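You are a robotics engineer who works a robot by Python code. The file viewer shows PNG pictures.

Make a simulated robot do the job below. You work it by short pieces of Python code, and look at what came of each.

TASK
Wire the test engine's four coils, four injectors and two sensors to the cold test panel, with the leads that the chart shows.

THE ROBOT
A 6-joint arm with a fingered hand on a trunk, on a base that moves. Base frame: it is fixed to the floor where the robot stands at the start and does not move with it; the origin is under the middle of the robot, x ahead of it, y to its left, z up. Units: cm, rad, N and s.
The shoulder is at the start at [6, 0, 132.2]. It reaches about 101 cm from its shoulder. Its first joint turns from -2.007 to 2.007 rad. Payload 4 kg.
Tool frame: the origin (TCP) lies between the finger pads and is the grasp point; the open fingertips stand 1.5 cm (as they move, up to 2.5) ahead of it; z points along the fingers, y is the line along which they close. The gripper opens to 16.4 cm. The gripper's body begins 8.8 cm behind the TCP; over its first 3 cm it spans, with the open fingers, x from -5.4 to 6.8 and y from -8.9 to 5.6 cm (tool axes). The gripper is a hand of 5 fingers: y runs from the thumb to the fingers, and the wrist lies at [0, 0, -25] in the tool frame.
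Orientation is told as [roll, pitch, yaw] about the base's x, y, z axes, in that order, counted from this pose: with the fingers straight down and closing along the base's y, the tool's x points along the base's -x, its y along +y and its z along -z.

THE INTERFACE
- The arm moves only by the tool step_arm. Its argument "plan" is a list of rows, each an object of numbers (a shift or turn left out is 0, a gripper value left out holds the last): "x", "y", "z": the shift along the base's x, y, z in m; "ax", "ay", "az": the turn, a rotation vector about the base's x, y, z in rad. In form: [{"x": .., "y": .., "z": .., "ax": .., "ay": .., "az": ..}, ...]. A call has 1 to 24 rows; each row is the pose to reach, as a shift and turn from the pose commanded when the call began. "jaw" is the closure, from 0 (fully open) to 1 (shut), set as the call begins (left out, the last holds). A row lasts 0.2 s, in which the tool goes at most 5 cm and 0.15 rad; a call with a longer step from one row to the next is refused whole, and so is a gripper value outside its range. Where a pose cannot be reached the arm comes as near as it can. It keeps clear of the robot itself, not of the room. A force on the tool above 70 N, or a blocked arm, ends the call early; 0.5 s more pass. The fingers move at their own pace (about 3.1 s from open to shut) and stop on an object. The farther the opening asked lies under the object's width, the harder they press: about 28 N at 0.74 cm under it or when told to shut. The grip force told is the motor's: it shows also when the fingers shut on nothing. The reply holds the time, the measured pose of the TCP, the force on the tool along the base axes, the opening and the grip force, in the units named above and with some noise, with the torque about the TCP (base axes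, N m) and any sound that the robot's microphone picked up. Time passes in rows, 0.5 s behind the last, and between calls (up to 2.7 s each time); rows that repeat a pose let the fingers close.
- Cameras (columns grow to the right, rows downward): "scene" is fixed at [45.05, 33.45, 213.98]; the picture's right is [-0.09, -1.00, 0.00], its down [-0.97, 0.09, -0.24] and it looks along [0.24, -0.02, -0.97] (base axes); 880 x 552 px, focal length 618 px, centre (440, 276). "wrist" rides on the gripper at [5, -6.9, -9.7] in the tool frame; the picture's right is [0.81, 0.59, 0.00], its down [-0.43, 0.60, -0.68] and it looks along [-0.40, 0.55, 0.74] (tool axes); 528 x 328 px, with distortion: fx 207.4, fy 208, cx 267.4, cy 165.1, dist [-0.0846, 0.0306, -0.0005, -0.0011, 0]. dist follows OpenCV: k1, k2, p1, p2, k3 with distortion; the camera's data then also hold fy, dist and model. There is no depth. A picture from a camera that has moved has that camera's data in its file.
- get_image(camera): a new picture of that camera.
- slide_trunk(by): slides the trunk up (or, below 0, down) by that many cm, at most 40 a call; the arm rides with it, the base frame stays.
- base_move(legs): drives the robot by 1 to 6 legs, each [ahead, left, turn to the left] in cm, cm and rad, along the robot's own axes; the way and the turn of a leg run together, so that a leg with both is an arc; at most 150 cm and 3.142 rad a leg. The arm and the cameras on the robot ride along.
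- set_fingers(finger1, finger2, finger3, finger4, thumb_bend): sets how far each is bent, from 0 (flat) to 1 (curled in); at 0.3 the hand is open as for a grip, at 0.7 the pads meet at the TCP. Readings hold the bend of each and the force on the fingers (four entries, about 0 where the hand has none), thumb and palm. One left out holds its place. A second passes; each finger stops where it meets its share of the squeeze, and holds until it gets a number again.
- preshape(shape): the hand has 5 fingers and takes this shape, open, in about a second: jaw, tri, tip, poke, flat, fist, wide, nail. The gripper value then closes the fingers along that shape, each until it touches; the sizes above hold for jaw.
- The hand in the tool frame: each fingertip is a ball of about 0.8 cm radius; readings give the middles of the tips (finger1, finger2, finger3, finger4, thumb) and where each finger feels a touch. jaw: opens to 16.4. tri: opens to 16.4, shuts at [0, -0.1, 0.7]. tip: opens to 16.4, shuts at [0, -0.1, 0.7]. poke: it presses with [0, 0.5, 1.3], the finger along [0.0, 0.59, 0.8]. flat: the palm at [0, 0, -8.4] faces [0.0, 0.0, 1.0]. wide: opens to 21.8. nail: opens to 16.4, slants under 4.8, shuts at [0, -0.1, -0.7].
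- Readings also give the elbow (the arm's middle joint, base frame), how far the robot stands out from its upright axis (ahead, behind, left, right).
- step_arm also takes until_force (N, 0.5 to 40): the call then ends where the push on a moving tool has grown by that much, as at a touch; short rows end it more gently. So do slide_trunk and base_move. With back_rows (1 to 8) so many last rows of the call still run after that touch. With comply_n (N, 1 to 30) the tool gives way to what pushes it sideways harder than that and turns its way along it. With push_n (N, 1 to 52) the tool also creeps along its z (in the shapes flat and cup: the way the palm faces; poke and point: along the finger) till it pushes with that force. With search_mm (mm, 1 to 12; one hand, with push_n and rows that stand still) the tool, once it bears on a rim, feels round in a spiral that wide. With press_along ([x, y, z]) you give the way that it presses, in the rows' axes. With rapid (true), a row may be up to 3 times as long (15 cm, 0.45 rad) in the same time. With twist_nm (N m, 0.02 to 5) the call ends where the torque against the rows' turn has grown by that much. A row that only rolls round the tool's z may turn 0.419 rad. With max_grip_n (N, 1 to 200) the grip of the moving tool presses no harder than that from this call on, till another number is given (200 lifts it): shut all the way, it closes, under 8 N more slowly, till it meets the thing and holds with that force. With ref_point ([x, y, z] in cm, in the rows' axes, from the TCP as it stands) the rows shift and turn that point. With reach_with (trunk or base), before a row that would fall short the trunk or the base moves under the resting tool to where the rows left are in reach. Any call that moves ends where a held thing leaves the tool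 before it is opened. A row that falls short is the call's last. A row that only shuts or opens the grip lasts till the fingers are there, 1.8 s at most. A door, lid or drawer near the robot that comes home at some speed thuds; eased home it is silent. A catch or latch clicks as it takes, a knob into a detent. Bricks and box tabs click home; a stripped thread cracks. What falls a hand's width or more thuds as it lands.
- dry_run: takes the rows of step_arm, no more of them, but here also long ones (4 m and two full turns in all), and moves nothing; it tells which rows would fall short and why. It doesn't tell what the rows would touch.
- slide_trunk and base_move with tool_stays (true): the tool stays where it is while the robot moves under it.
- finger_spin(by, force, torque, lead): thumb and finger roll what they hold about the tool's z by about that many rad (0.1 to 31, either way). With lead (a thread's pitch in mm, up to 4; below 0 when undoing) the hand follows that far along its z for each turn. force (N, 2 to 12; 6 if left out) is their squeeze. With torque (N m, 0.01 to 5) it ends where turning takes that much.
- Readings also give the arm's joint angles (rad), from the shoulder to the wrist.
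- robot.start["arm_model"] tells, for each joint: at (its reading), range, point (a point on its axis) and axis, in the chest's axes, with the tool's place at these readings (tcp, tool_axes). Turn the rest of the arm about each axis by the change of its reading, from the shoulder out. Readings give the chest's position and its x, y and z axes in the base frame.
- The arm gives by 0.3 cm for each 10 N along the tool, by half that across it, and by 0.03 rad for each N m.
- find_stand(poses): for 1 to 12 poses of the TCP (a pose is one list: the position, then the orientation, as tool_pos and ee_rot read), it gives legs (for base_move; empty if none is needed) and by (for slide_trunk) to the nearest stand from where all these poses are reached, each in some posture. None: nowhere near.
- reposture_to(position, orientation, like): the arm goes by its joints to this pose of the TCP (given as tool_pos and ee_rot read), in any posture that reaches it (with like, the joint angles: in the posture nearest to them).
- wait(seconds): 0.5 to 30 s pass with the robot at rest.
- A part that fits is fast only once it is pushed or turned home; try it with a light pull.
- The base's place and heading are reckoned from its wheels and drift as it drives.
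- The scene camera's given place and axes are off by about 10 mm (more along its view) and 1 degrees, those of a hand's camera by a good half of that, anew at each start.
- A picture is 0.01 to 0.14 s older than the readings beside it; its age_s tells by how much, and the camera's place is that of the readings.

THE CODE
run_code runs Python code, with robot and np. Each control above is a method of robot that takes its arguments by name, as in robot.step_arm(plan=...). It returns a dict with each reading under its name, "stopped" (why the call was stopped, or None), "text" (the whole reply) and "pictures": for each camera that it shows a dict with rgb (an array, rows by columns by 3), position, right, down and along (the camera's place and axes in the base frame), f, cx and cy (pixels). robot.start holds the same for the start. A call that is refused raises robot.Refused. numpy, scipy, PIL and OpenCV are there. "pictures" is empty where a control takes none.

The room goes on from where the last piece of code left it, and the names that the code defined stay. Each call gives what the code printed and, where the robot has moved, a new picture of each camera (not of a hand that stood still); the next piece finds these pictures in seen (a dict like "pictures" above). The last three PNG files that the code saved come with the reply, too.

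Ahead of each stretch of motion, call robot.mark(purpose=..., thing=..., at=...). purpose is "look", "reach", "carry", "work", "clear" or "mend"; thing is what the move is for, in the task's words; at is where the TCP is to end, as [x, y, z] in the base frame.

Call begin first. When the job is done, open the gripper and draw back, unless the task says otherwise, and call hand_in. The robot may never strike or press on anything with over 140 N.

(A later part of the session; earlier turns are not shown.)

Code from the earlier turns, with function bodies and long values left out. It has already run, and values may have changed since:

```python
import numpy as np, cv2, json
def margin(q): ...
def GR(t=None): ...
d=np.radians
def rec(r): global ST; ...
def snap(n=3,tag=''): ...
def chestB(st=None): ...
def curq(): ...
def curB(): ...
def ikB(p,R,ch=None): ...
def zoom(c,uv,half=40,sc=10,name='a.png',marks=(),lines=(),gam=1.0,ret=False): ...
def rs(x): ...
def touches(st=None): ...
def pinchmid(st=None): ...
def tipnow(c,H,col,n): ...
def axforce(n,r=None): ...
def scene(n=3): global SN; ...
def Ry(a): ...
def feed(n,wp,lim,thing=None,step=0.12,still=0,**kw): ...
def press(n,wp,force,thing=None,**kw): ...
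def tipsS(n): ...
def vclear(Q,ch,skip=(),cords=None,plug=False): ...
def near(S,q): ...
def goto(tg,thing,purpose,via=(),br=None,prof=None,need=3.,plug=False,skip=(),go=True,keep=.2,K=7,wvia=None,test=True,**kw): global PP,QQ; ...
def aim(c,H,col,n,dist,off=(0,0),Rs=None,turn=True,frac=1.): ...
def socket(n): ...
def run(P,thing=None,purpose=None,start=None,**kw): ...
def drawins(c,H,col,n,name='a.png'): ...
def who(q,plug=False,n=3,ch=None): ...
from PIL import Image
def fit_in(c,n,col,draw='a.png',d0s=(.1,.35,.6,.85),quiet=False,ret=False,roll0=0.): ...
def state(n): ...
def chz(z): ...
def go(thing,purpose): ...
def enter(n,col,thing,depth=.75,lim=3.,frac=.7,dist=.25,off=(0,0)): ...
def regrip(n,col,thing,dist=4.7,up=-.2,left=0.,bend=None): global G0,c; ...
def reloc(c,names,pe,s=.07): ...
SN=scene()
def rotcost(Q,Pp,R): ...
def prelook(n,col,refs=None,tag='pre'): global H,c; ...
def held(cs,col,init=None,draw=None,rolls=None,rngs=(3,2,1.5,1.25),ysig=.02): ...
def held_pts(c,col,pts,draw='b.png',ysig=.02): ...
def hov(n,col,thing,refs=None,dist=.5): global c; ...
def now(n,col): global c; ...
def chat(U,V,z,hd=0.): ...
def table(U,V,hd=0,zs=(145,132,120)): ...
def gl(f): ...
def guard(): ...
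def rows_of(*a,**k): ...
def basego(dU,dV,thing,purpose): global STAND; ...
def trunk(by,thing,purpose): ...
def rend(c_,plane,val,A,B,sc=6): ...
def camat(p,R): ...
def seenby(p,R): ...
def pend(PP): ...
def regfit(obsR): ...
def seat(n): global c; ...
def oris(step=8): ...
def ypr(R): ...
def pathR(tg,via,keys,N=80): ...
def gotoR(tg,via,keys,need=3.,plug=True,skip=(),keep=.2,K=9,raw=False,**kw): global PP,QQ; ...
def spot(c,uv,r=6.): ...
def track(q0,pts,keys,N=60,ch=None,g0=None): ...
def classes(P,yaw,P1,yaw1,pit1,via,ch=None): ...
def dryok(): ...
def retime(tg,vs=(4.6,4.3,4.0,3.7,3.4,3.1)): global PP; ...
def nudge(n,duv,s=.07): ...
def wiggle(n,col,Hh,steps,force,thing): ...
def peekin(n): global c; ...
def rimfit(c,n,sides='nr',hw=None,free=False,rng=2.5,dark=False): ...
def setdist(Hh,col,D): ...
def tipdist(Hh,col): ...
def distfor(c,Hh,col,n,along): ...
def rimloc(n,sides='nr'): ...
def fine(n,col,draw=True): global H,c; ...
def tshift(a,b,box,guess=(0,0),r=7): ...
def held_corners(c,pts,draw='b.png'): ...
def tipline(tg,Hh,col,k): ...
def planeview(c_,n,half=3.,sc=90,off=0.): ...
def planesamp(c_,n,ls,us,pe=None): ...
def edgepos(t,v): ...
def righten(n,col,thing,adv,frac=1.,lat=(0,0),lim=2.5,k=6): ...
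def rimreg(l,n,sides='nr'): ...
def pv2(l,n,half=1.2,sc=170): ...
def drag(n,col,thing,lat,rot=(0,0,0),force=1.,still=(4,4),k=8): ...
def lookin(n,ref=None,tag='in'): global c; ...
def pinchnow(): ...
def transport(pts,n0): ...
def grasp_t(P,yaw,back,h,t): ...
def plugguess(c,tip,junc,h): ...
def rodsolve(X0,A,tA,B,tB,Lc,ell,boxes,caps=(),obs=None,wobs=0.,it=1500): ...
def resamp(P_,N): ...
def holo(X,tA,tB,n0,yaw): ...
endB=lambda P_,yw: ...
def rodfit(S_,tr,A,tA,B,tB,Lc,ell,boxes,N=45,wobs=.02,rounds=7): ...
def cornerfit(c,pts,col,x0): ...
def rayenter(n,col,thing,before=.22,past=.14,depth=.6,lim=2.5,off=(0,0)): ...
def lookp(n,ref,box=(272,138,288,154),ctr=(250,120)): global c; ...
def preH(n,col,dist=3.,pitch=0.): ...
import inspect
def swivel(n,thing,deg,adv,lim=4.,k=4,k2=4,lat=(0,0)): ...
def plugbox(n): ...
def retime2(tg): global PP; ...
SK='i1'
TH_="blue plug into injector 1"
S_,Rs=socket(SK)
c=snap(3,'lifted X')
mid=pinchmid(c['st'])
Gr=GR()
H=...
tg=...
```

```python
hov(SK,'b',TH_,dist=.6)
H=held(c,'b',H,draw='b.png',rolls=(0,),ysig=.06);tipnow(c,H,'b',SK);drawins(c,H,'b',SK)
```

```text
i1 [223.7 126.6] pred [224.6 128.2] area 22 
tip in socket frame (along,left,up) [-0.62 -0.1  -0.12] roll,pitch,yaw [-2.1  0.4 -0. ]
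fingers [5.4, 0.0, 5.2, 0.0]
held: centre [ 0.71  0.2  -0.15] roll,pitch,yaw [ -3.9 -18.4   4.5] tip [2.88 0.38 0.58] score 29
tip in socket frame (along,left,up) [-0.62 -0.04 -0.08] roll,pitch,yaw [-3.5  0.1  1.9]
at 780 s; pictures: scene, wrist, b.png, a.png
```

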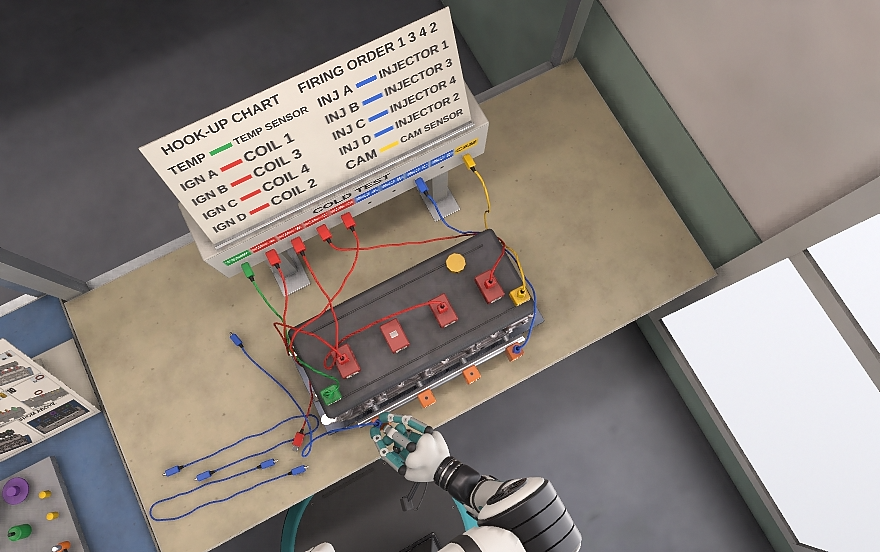

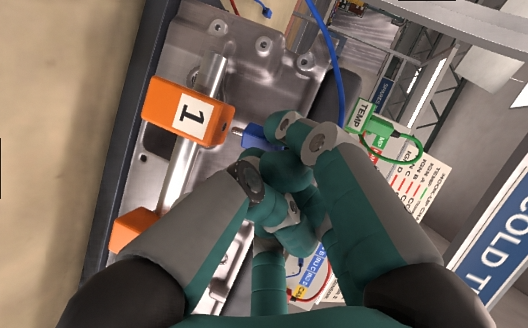

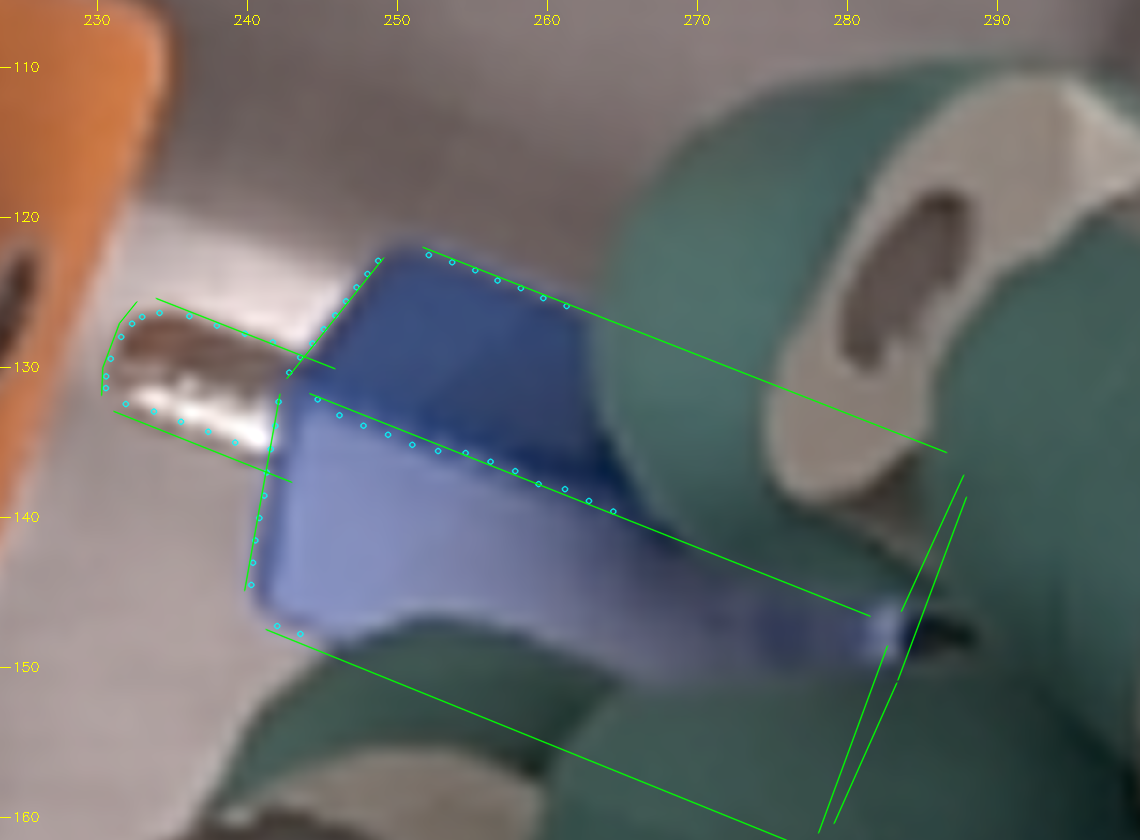

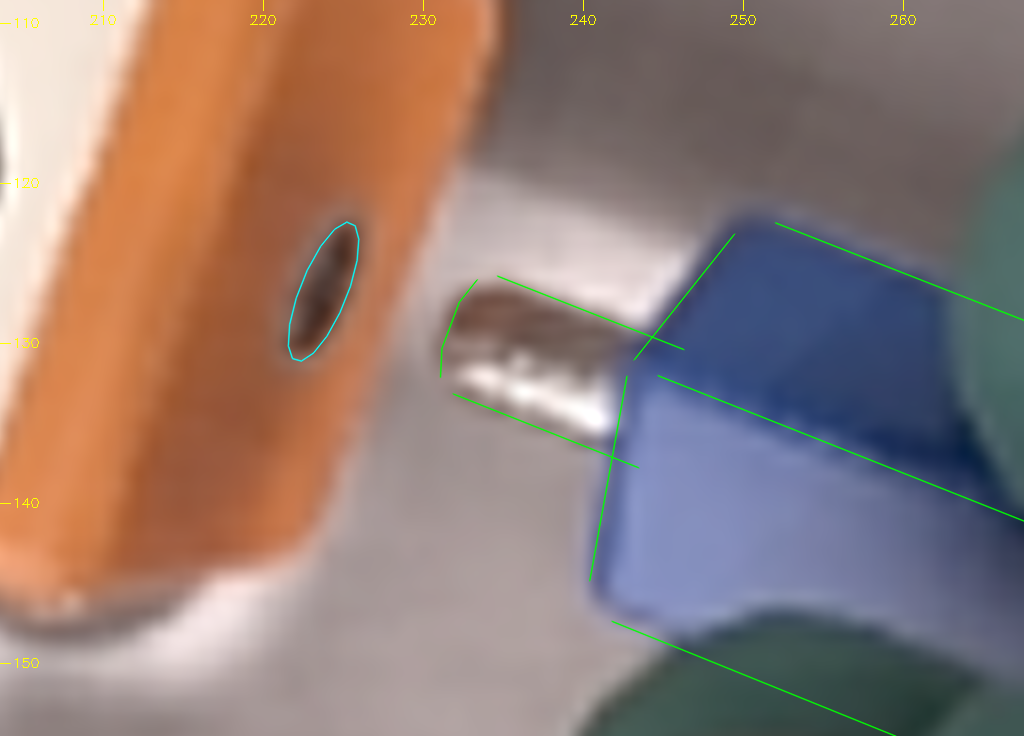

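```python
cfree=c
def lookb(n,ref,box=(246,134,262,146),ctr=(236,128)):
    global c
    pe=c['pe'].copy();c0=c;c=snap(6,'in '+n);c['pe']=pe;tipnow(c,H,'b',n);print('body shift',tshift(ref,c,box,(0,0)))
    Image.fromarray(np.vstack([np.hstack([zoom(l,ctr,(20,18),14,None,gam=.7,ret=True) for l in (c0,c)]),np.hstack([pv2(l,n,1.4,200) for l in (c0,c)])])).save('a.png')
enter(SK,'b',TH_,depth=.55,lim=2.5)
lookb(SK,cfree,box=(238,120,256,146))
```

```text
to target [0.43 0.18 0.09] force [-0.3 -0.2 -1.1] fingers [4.6, 4.3] stopped in row 8: the force on the tool 
tip in socket frame (along,left,up) [0.17 0.17 0.02] roll,pitch,yaw [-3.6  0.   0.9]
body shift (array([1.5 , 0.67]), 0.93)
at 782 s; pictures: scene, wrist, a.png
```

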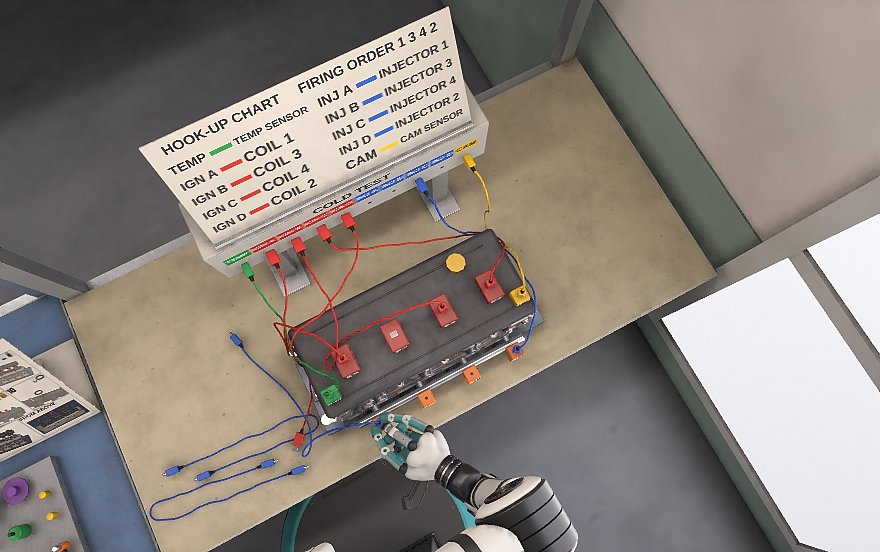

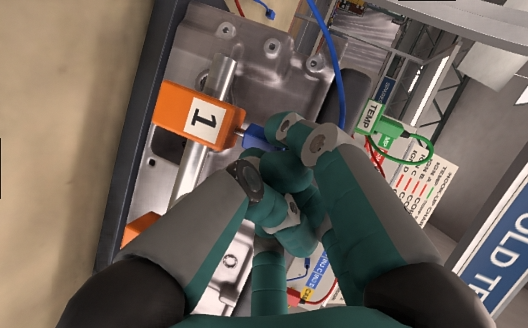

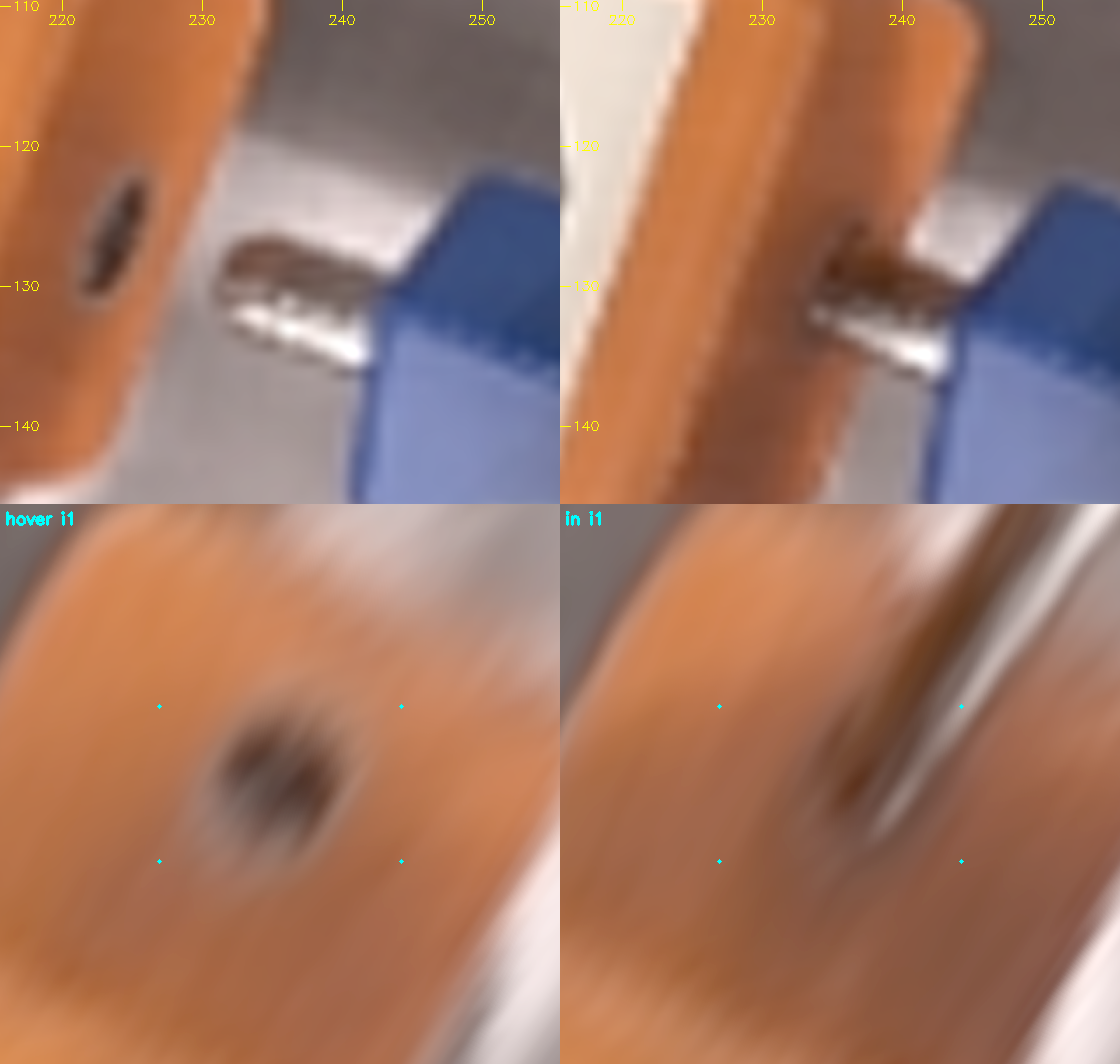

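```python
r=drag(SK,'b',TH_,(-.28,0),force=1.,still=(2,3),k=6)
lookb(SK,cfree,box=(238,120,256,146))
```

```text
tip moved [ 0.13 -0.36 -0.04] force [-1.7  0.3  0.4] fingers [4.6, 4.8] ['mean force: [0.08, -0.14, 0.6]']
tip in socket frame (along,left,up) [ 0.32 -0.22  0.  ] roll,pitch,yaw [-3.6  0.   0.9]
body shift (array([1.  , 3.17]), 0.84)
at 784 s; pictures: scene, wrist, a.png
```

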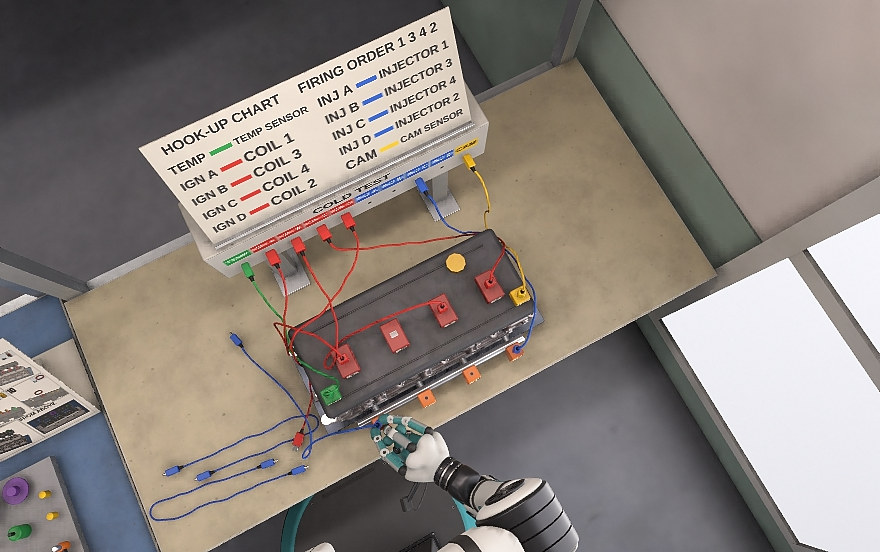

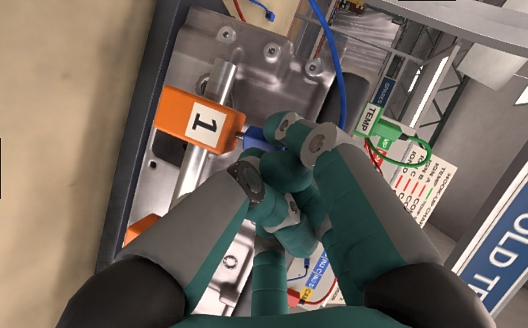

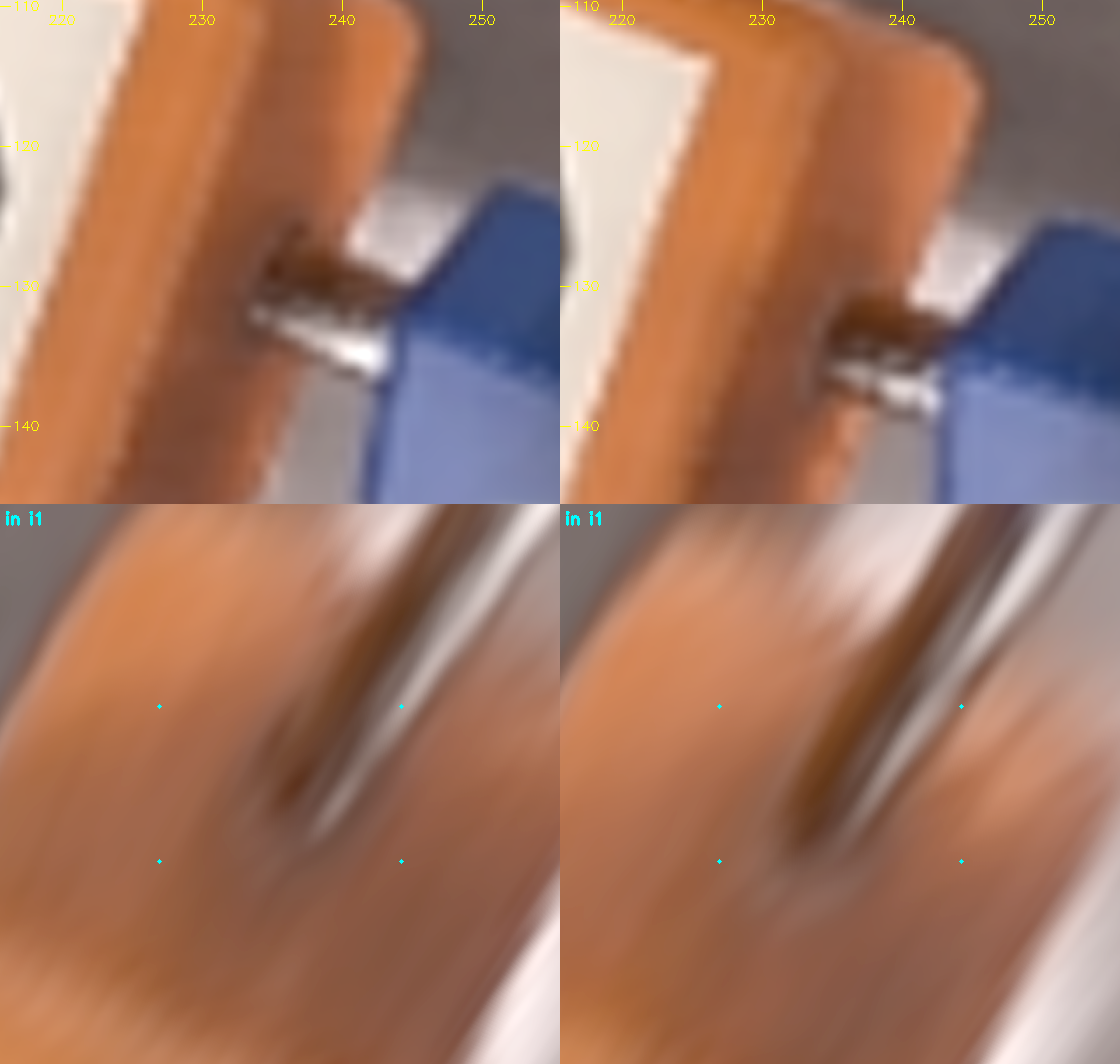

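```python
x=fit_in(c,SK,'b',draw=None,d0s=(0,.15,.3));state(SK)
r=feed(SK,[(.15,.17,0),(.55,.2,0)],4.5,TH_,step=.1)
lookb(SK,cfree,box=(238,120,256,146));x=fit_in(c,SK,'b',draw='b.png',d0s=(.15,.3,.45));state(SK)
```

```text
in i1 depth 0.22 roll,pitch,yaw [-5.5  0.   4.9] off [0.02 0.01] pinch on plug [-0.68 -0.28  0.3 ] score 28
touch [[-2.74, -1.09, 0.44], [-2.7, 0.33, 0.34]] hand centre [-2.82 -0.59  0.14]
moved [0.25 0.09 0.19] force [-5.3 -0.8 -0. ] fingers 5.6 5.5 []
tip in socket frame (along,left,up) [ 0.6  -0.13  0.19] roll,pitch,yaw [-3.6  0.2  0.9]
body shift (array([5.5, 2.5]), 0.79)
in i1 depth 0.29 roll,pitch,yaw [-5.3  1.6  2. ] off [0.01 0.01] pinch on plug [-0.62 -0.33  0.4 ] score 27
touch [[-2.66, -1.0, 0.63], [-2.58, 0.39, 0.39]] hand centre [-2.53 -0.5   0.33]
at 786 s; pictures: scene, wrist, a.png, b.png
```

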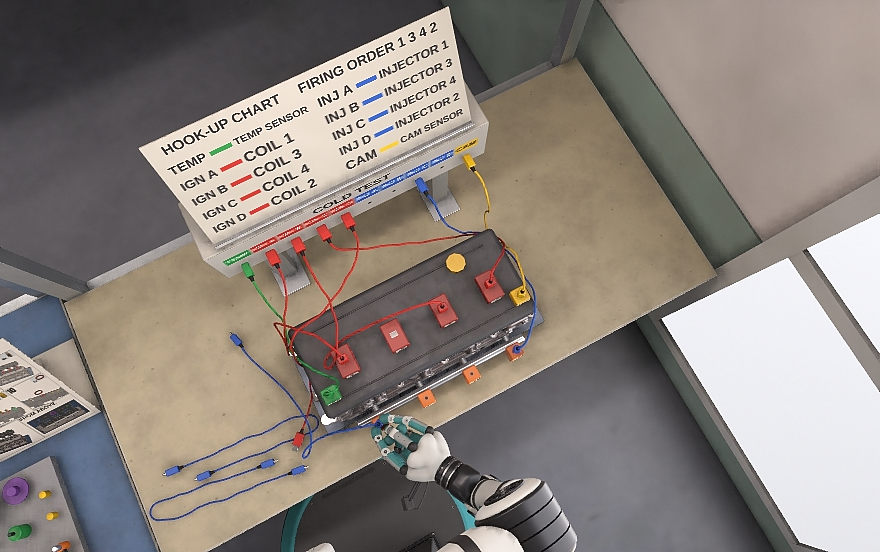

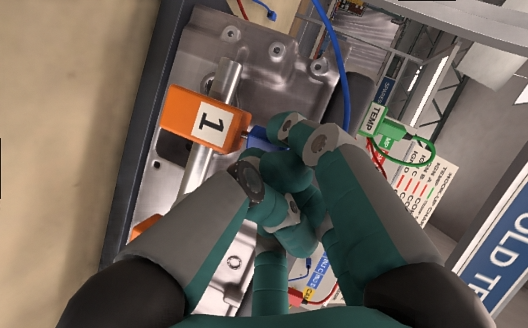

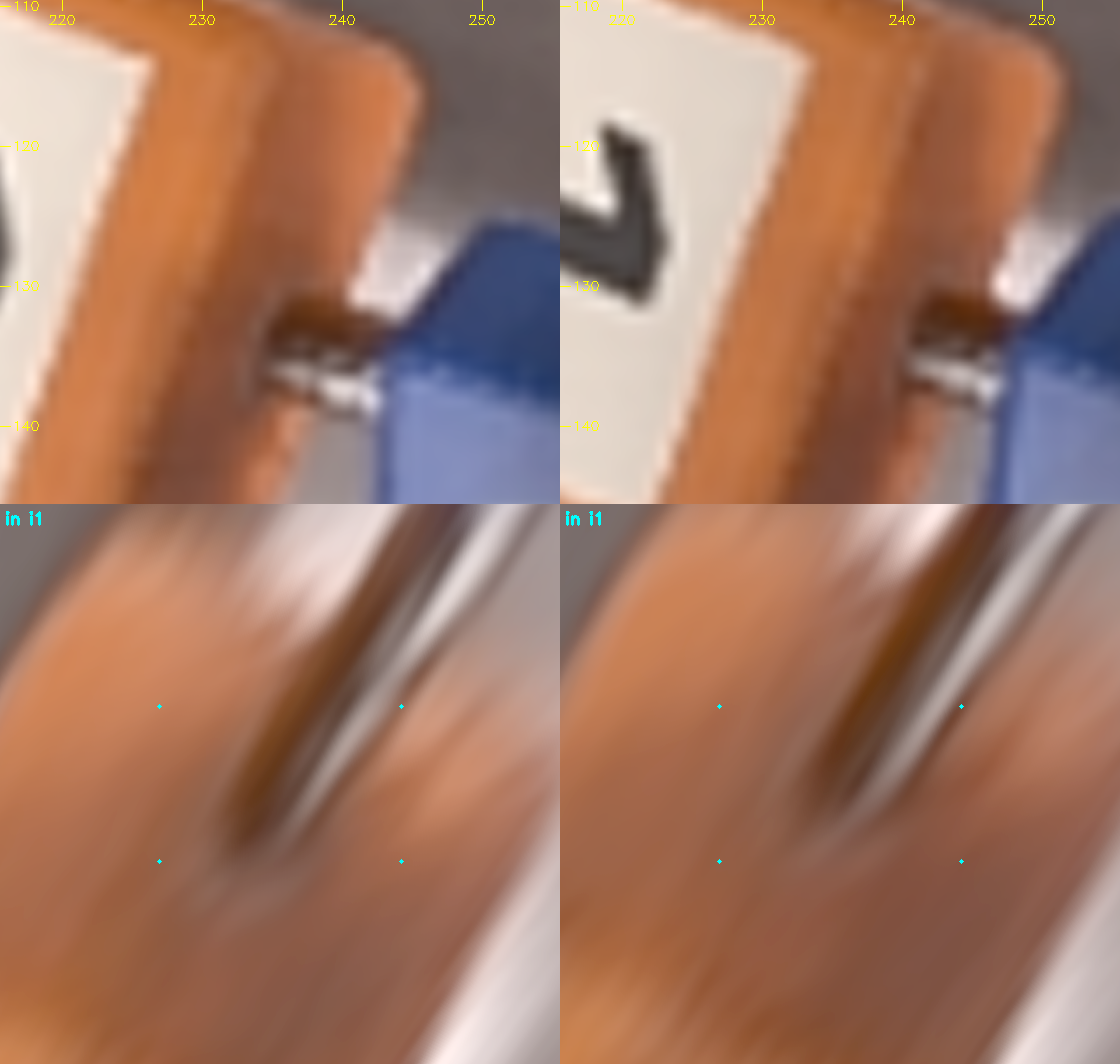

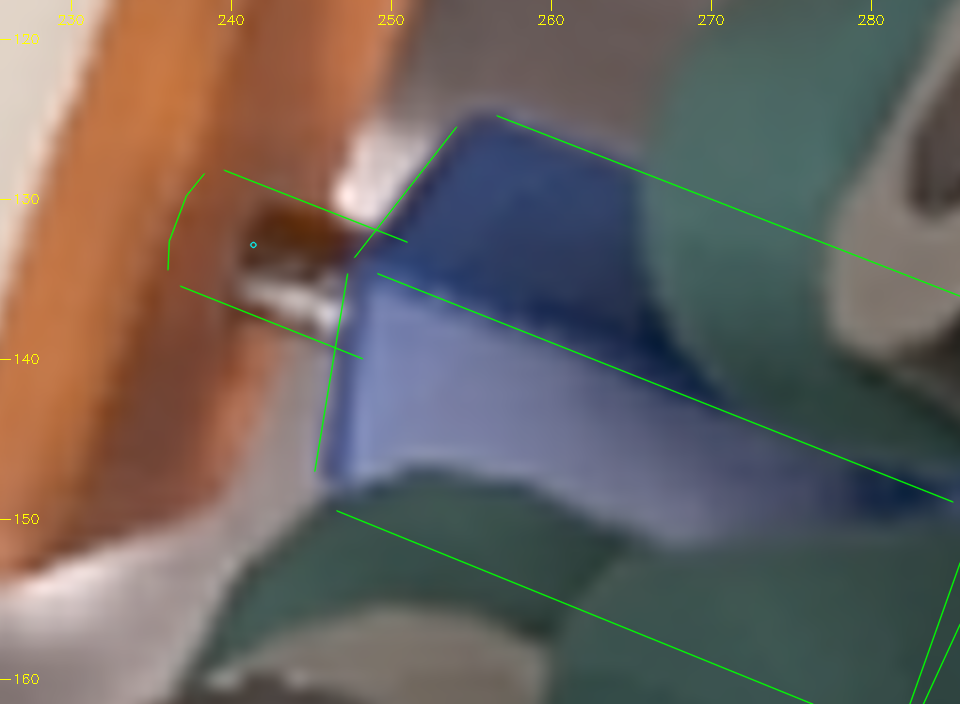

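```python
r=feed(SK,[(.4,.08,-.08)],3.,TH_,step=.1)
lookb(SK,cfree,box=(238,120,256,146),ctr=(246,132));x=fit_in(c,SK,'b',draw='b.png',d0s=(.15,.3,.45));state(SK)
```

```text
moved [ 0.51  0.1  -0.15] force [-5.3 -0.9  0.3] fingers 5.0 4.9 []
tip in socket frame (along,left,up) [1.09 0.   0.02] roll,pitch,yaw [-3.6  0.2  0.9]
body shift (array([-7., -7.]), 0.42)
in i1 depth 0.43 roll,pitch,yaw [-5.  -3.3  1.1] off [0.02 0.01] pinch on plug [-0.22 -0.24  0.4 ] score 21
touch [[-2.12, -0.87, 0.37], [-2.08, 0.55, 0.24]] hand centre [-2.05 -0.37  0.16]
at 787 s; pictures: scene, wrist, a.png, b.png
```

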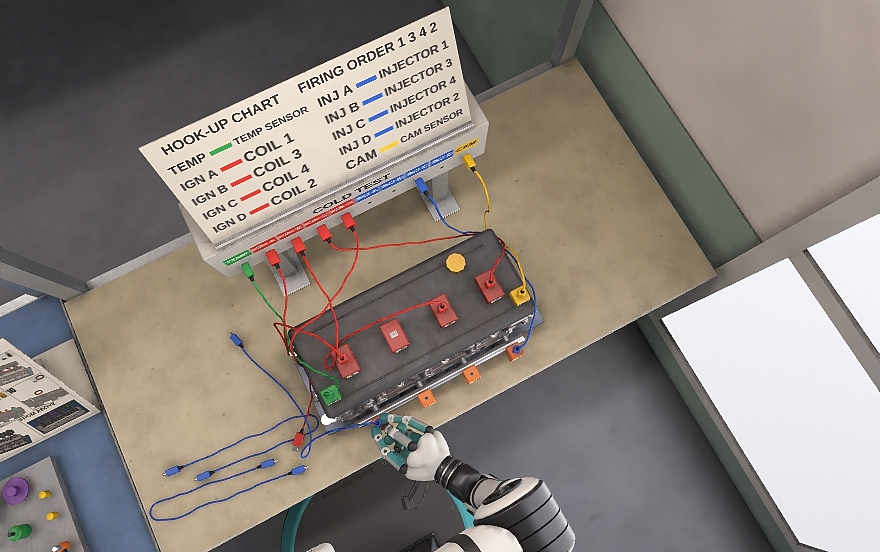

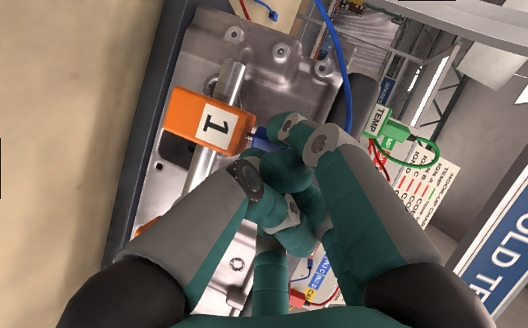

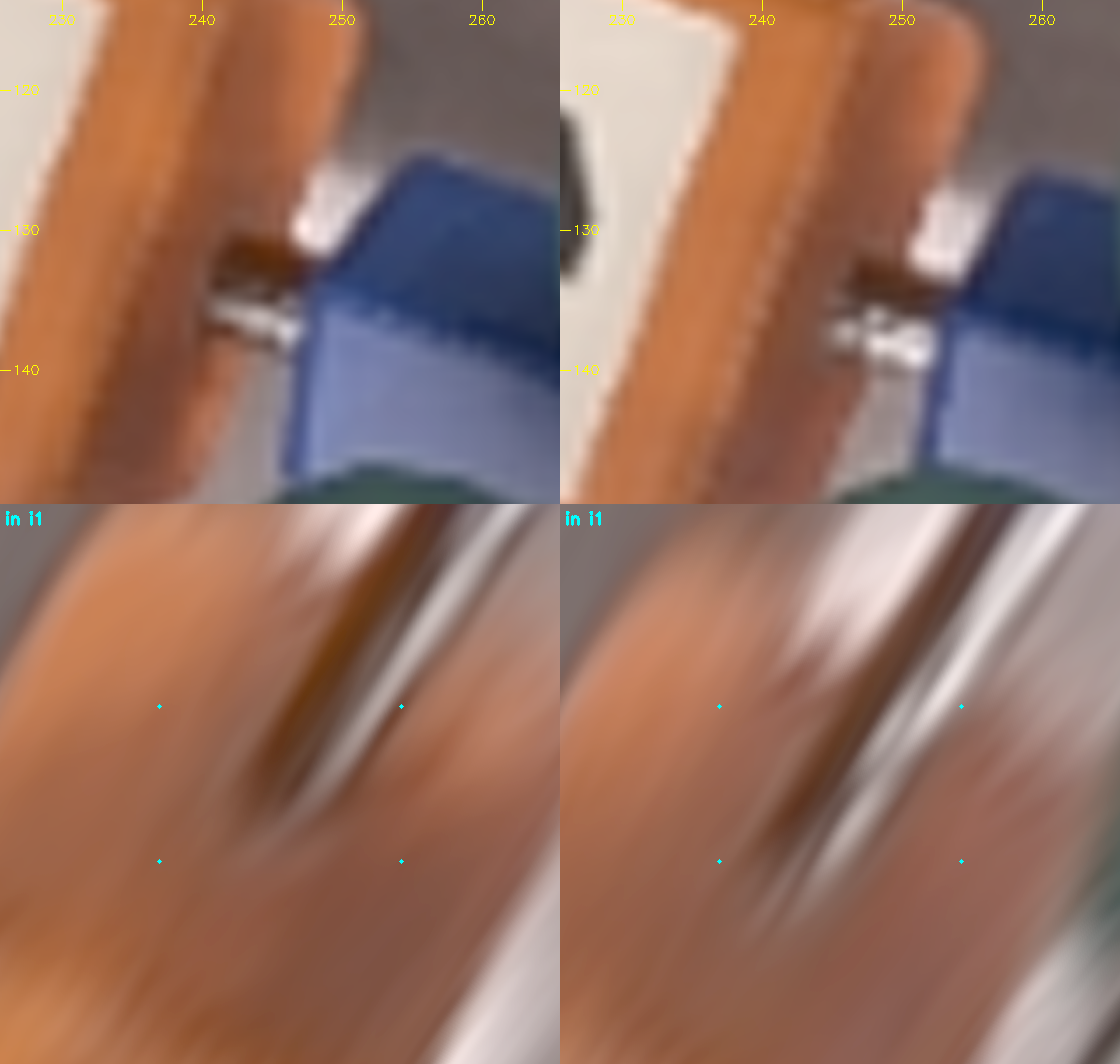

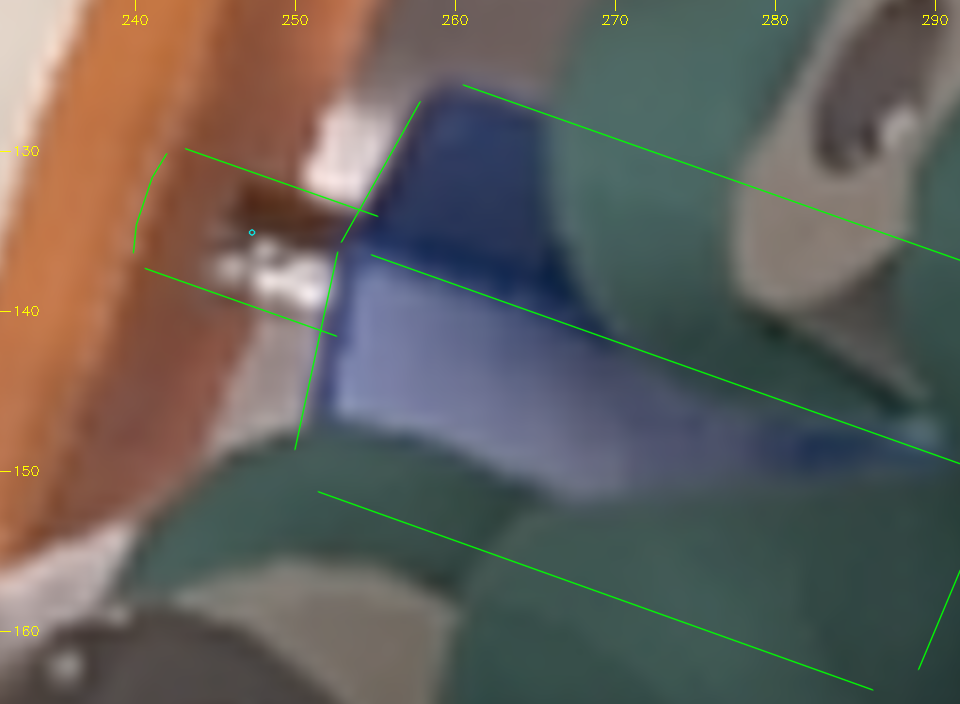

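```python
q=regrip(SK,'b',TH_,dist=4.55,up=-.02,left=-.12)
x=fit_in(c,SK,'b',draw='b.png',d0s=(.15,.3,.45));print(ST['finger forces'],ST['bend'])
```

```text
tips f1,f3,f2 (along,left,up) [[-4.43, -2.22, -0.03], [-4.49, 1.96, -0.02], [-4.03, 0.08, 2.51]]
behind i1 depth 0.44 roll,pitch,yaw [-3.9 -8.4 -0.1] off [0.03 0.  ] pinch on plug [-2.51 -0.2   0.61] score 64
[0.0, 0.1, 0.0, 0.0, 0.0, 0.1] [0.63, 0.82, 0.63, 0.9, 1.0]
at 790 s; pictures: scene, wrist, b.png
```

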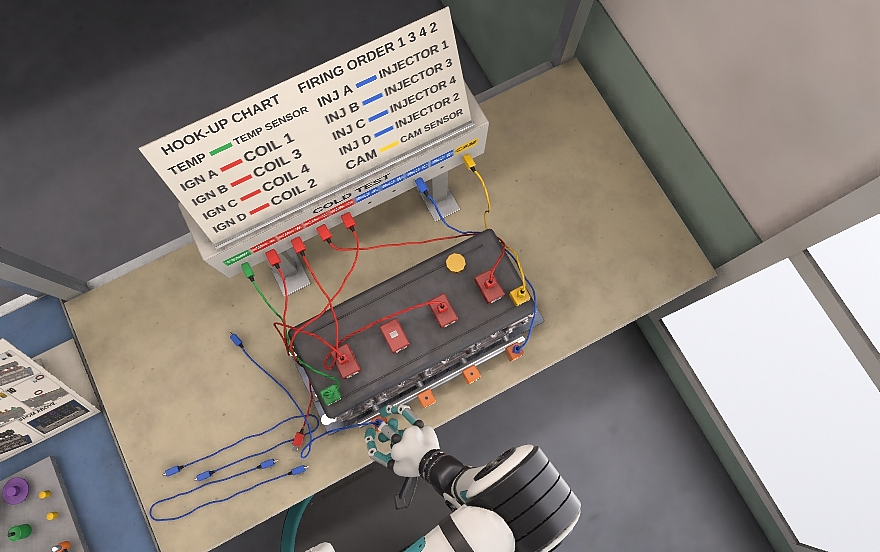

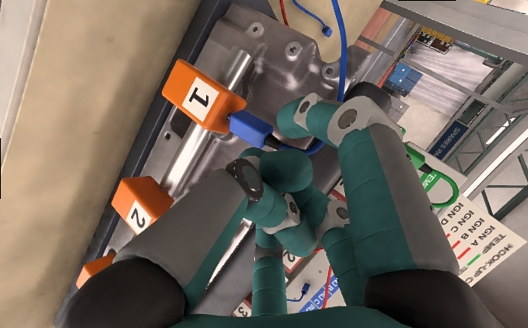

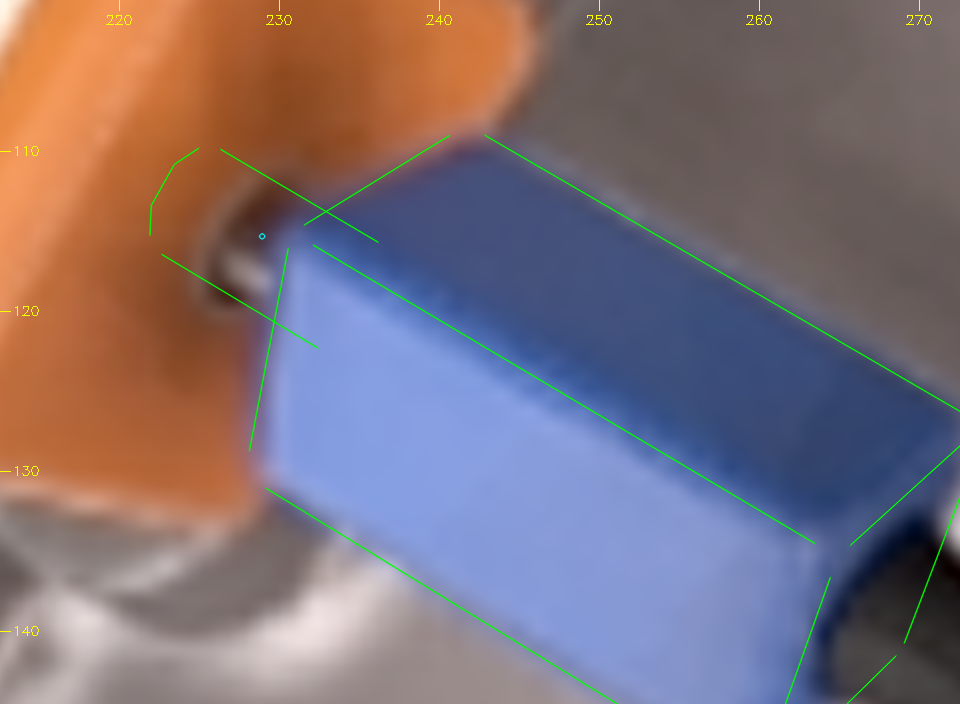

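```python
p,R=curB();Rs=socket(SK)[1]
r=run([(p+Rs@[0,0,-.3],R),(p+Rs@[-.05,0,-.6],R)],TH_,"work")
r=rec(robot.set_fingers(finger1=.70,finger3=.70));q=tipsS(SK);print(r['finger forces'][0:3:2])
pe=c['pe'];c=snap(3,'closed i1');c['pe']=pe;x=fit_in(c,SK,'b',draw='b.png',d0s=(.15,.3,.45));state(SK) if touches(ST)[0] is not None else None
```

```text
tips f1,f3,f2 (along,left,up) [[-4.06, -1.1, -0.54], [-4.13, 0.78, -0.29], [-4.08, 0.11, 1.95]]
[2.1, 2.2]
closed i1 depth 0.47 roll,pitch,yaw [-5.  -7.2 -1.6] off [0.04 0.01] pinch on plug [-2.23 -0.34  0.12] score 55
touch [[-3.98, -0.52, -0.36], [-4.09, 0.12, -0.21]] hand centre [-4.09 -0.23 -0.85]
at 792 s; pictures: scene, wrist, b.png
```

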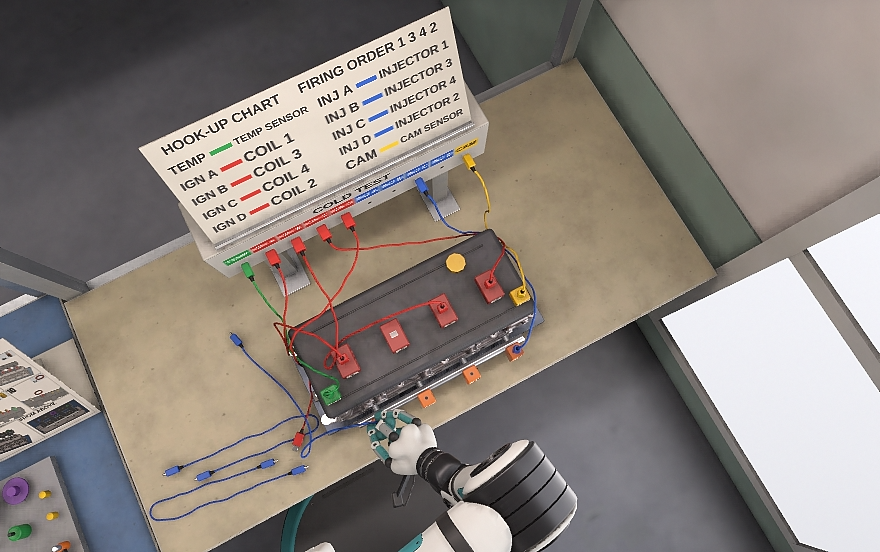

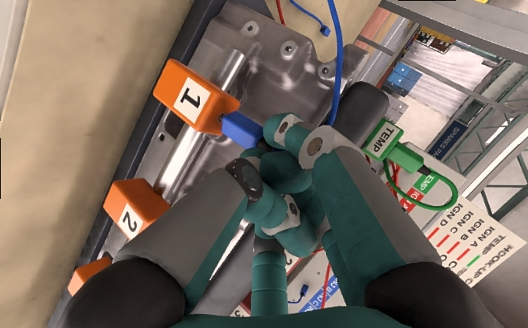

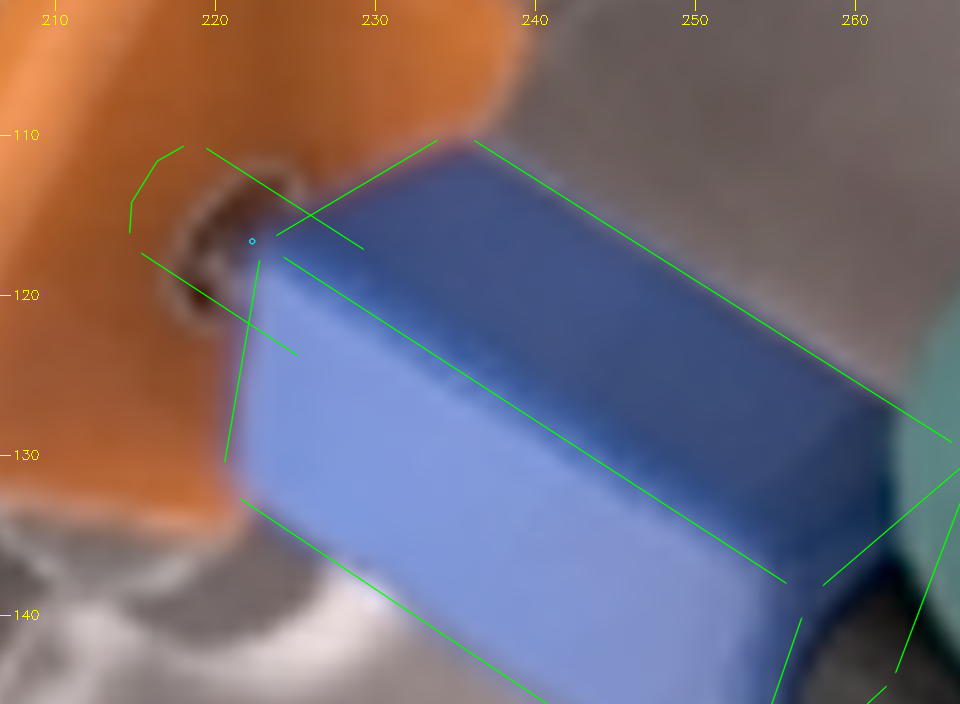

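```python
r=feed(SK,[(.08,.03,.35),(.4,.05,.52),(1.65,.05,.8)],17,TH_,step=.15);print('snap' in r['text']);seat(SK);q=tipsS(SK)
```

```text
moved [0.24 0.02 0.63] force [-14.7   1.1  -2.7] fingers 8.2 9.3 ['stopped in row 13: the force on the tool changed by as much as was asked; the commanded po']
False
tips f1,f3,f2 (along,left,up) [[-3.71, -0.96, 0.42], [-3.72, 0.85, 0.39], [-3.93, 0.14, 2.46]]
at 795 s; pictures: scene, wrist, b.png
```

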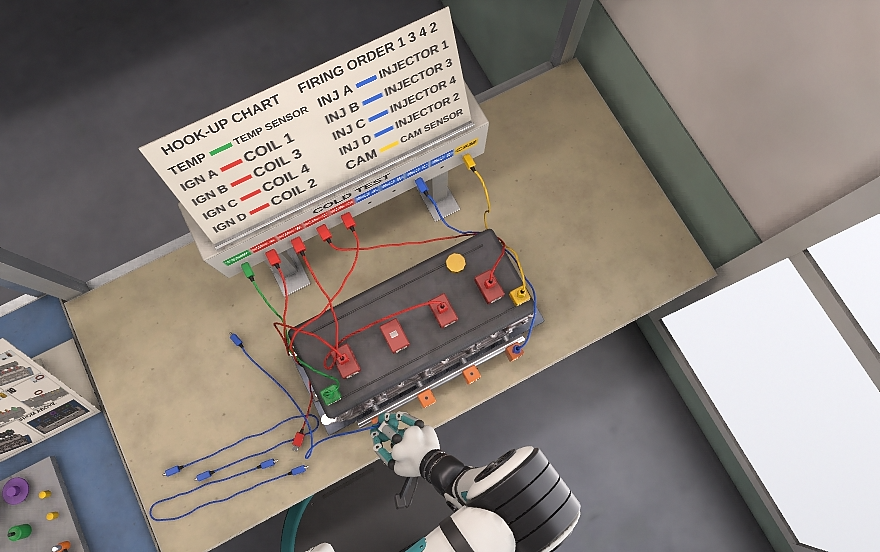

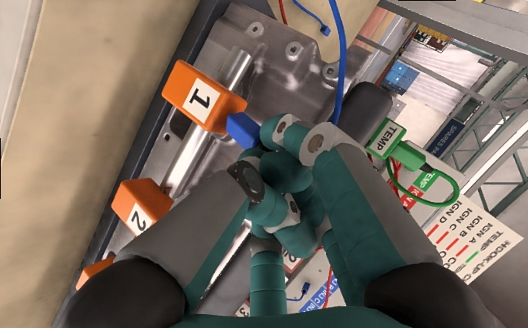

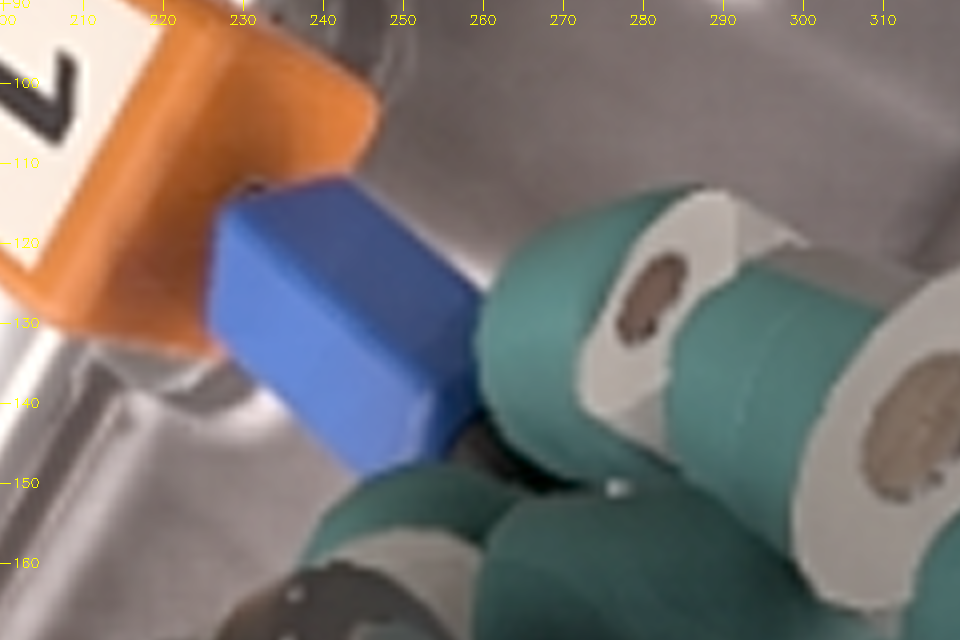

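```python
x=fit_in(c,SK,'b',draw='b.png',d0s=(.5,.65,.8),roll0=d(-10));state(SK);print(ST['force'],axforce(SK))
```

```text
home i1 depth 0.50 roll,pitch,yaw [-4.2  8.5 -0.2] off [0.1  0.06] pinch on plug [-1.69 -0.16 -0.26] score 53
touch [[-3.35, -0.67, 0.26], [-3.19, 0.59, 0.32]] hand centre [-3.88 -0.18 -0.24]
Traceback (most recent call last):
  File "code532", line 1, in <module>
    x=fit_in(c,SK,'b',draw='b.png',d0s=(.5,.65,.8),roll0=d(-10));state(SK);print(ST['force'],axforce(SK))
                                                                                 ~~^^^^^^^^^
KeyError: 'force'
at 795 s; pictures: b.png
```

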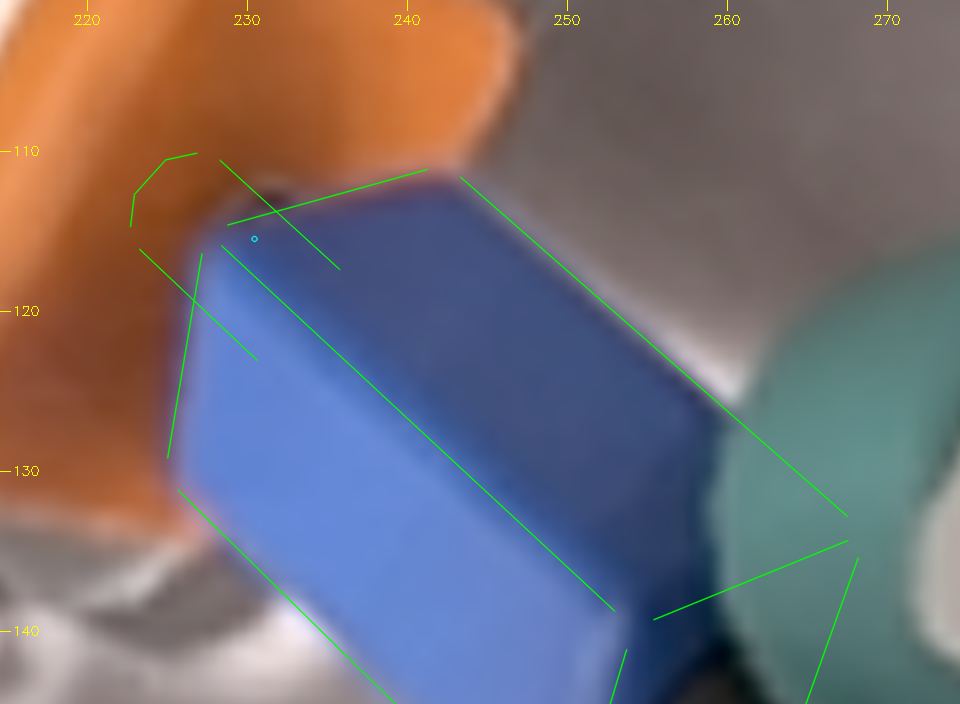

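```python
r=press(SK,[(0,0,-.1),(0,0,-.2),(0,0,-.3),(0,0,-.4),(0,0,-.48)]+[(0,0,-.48)]*4,13,TH_);print('snap' in r['text']);seat(SK);q=tipsS(SK)
x=fit_in(c,SK,'b',draw='a.png',d0s=(.5,.7,.9),roll0=d(-5))
```

```text
moved [-0.11  0.04 -0.51] force [-13.6   0.   -0.9] fingers 7.8 8.5 ['mean force: [0.32, 0.47, 13.6]']
False
tips f1,f3,f2 (along,left,up) [[-3.65, -0.83, -0.0], [-3.66, 0.91, 0.03], [-4.04, 0.23, 2.04]]
home i1 depth 0.56 roll,pitch,yaw [-3.8  4.7 -0.8] off [0.07 0.03] pinch on plug [-1.68 -0.12 -0.25] score 55
at 797 s; pictures: scene, wrist, b.png, a.png
```

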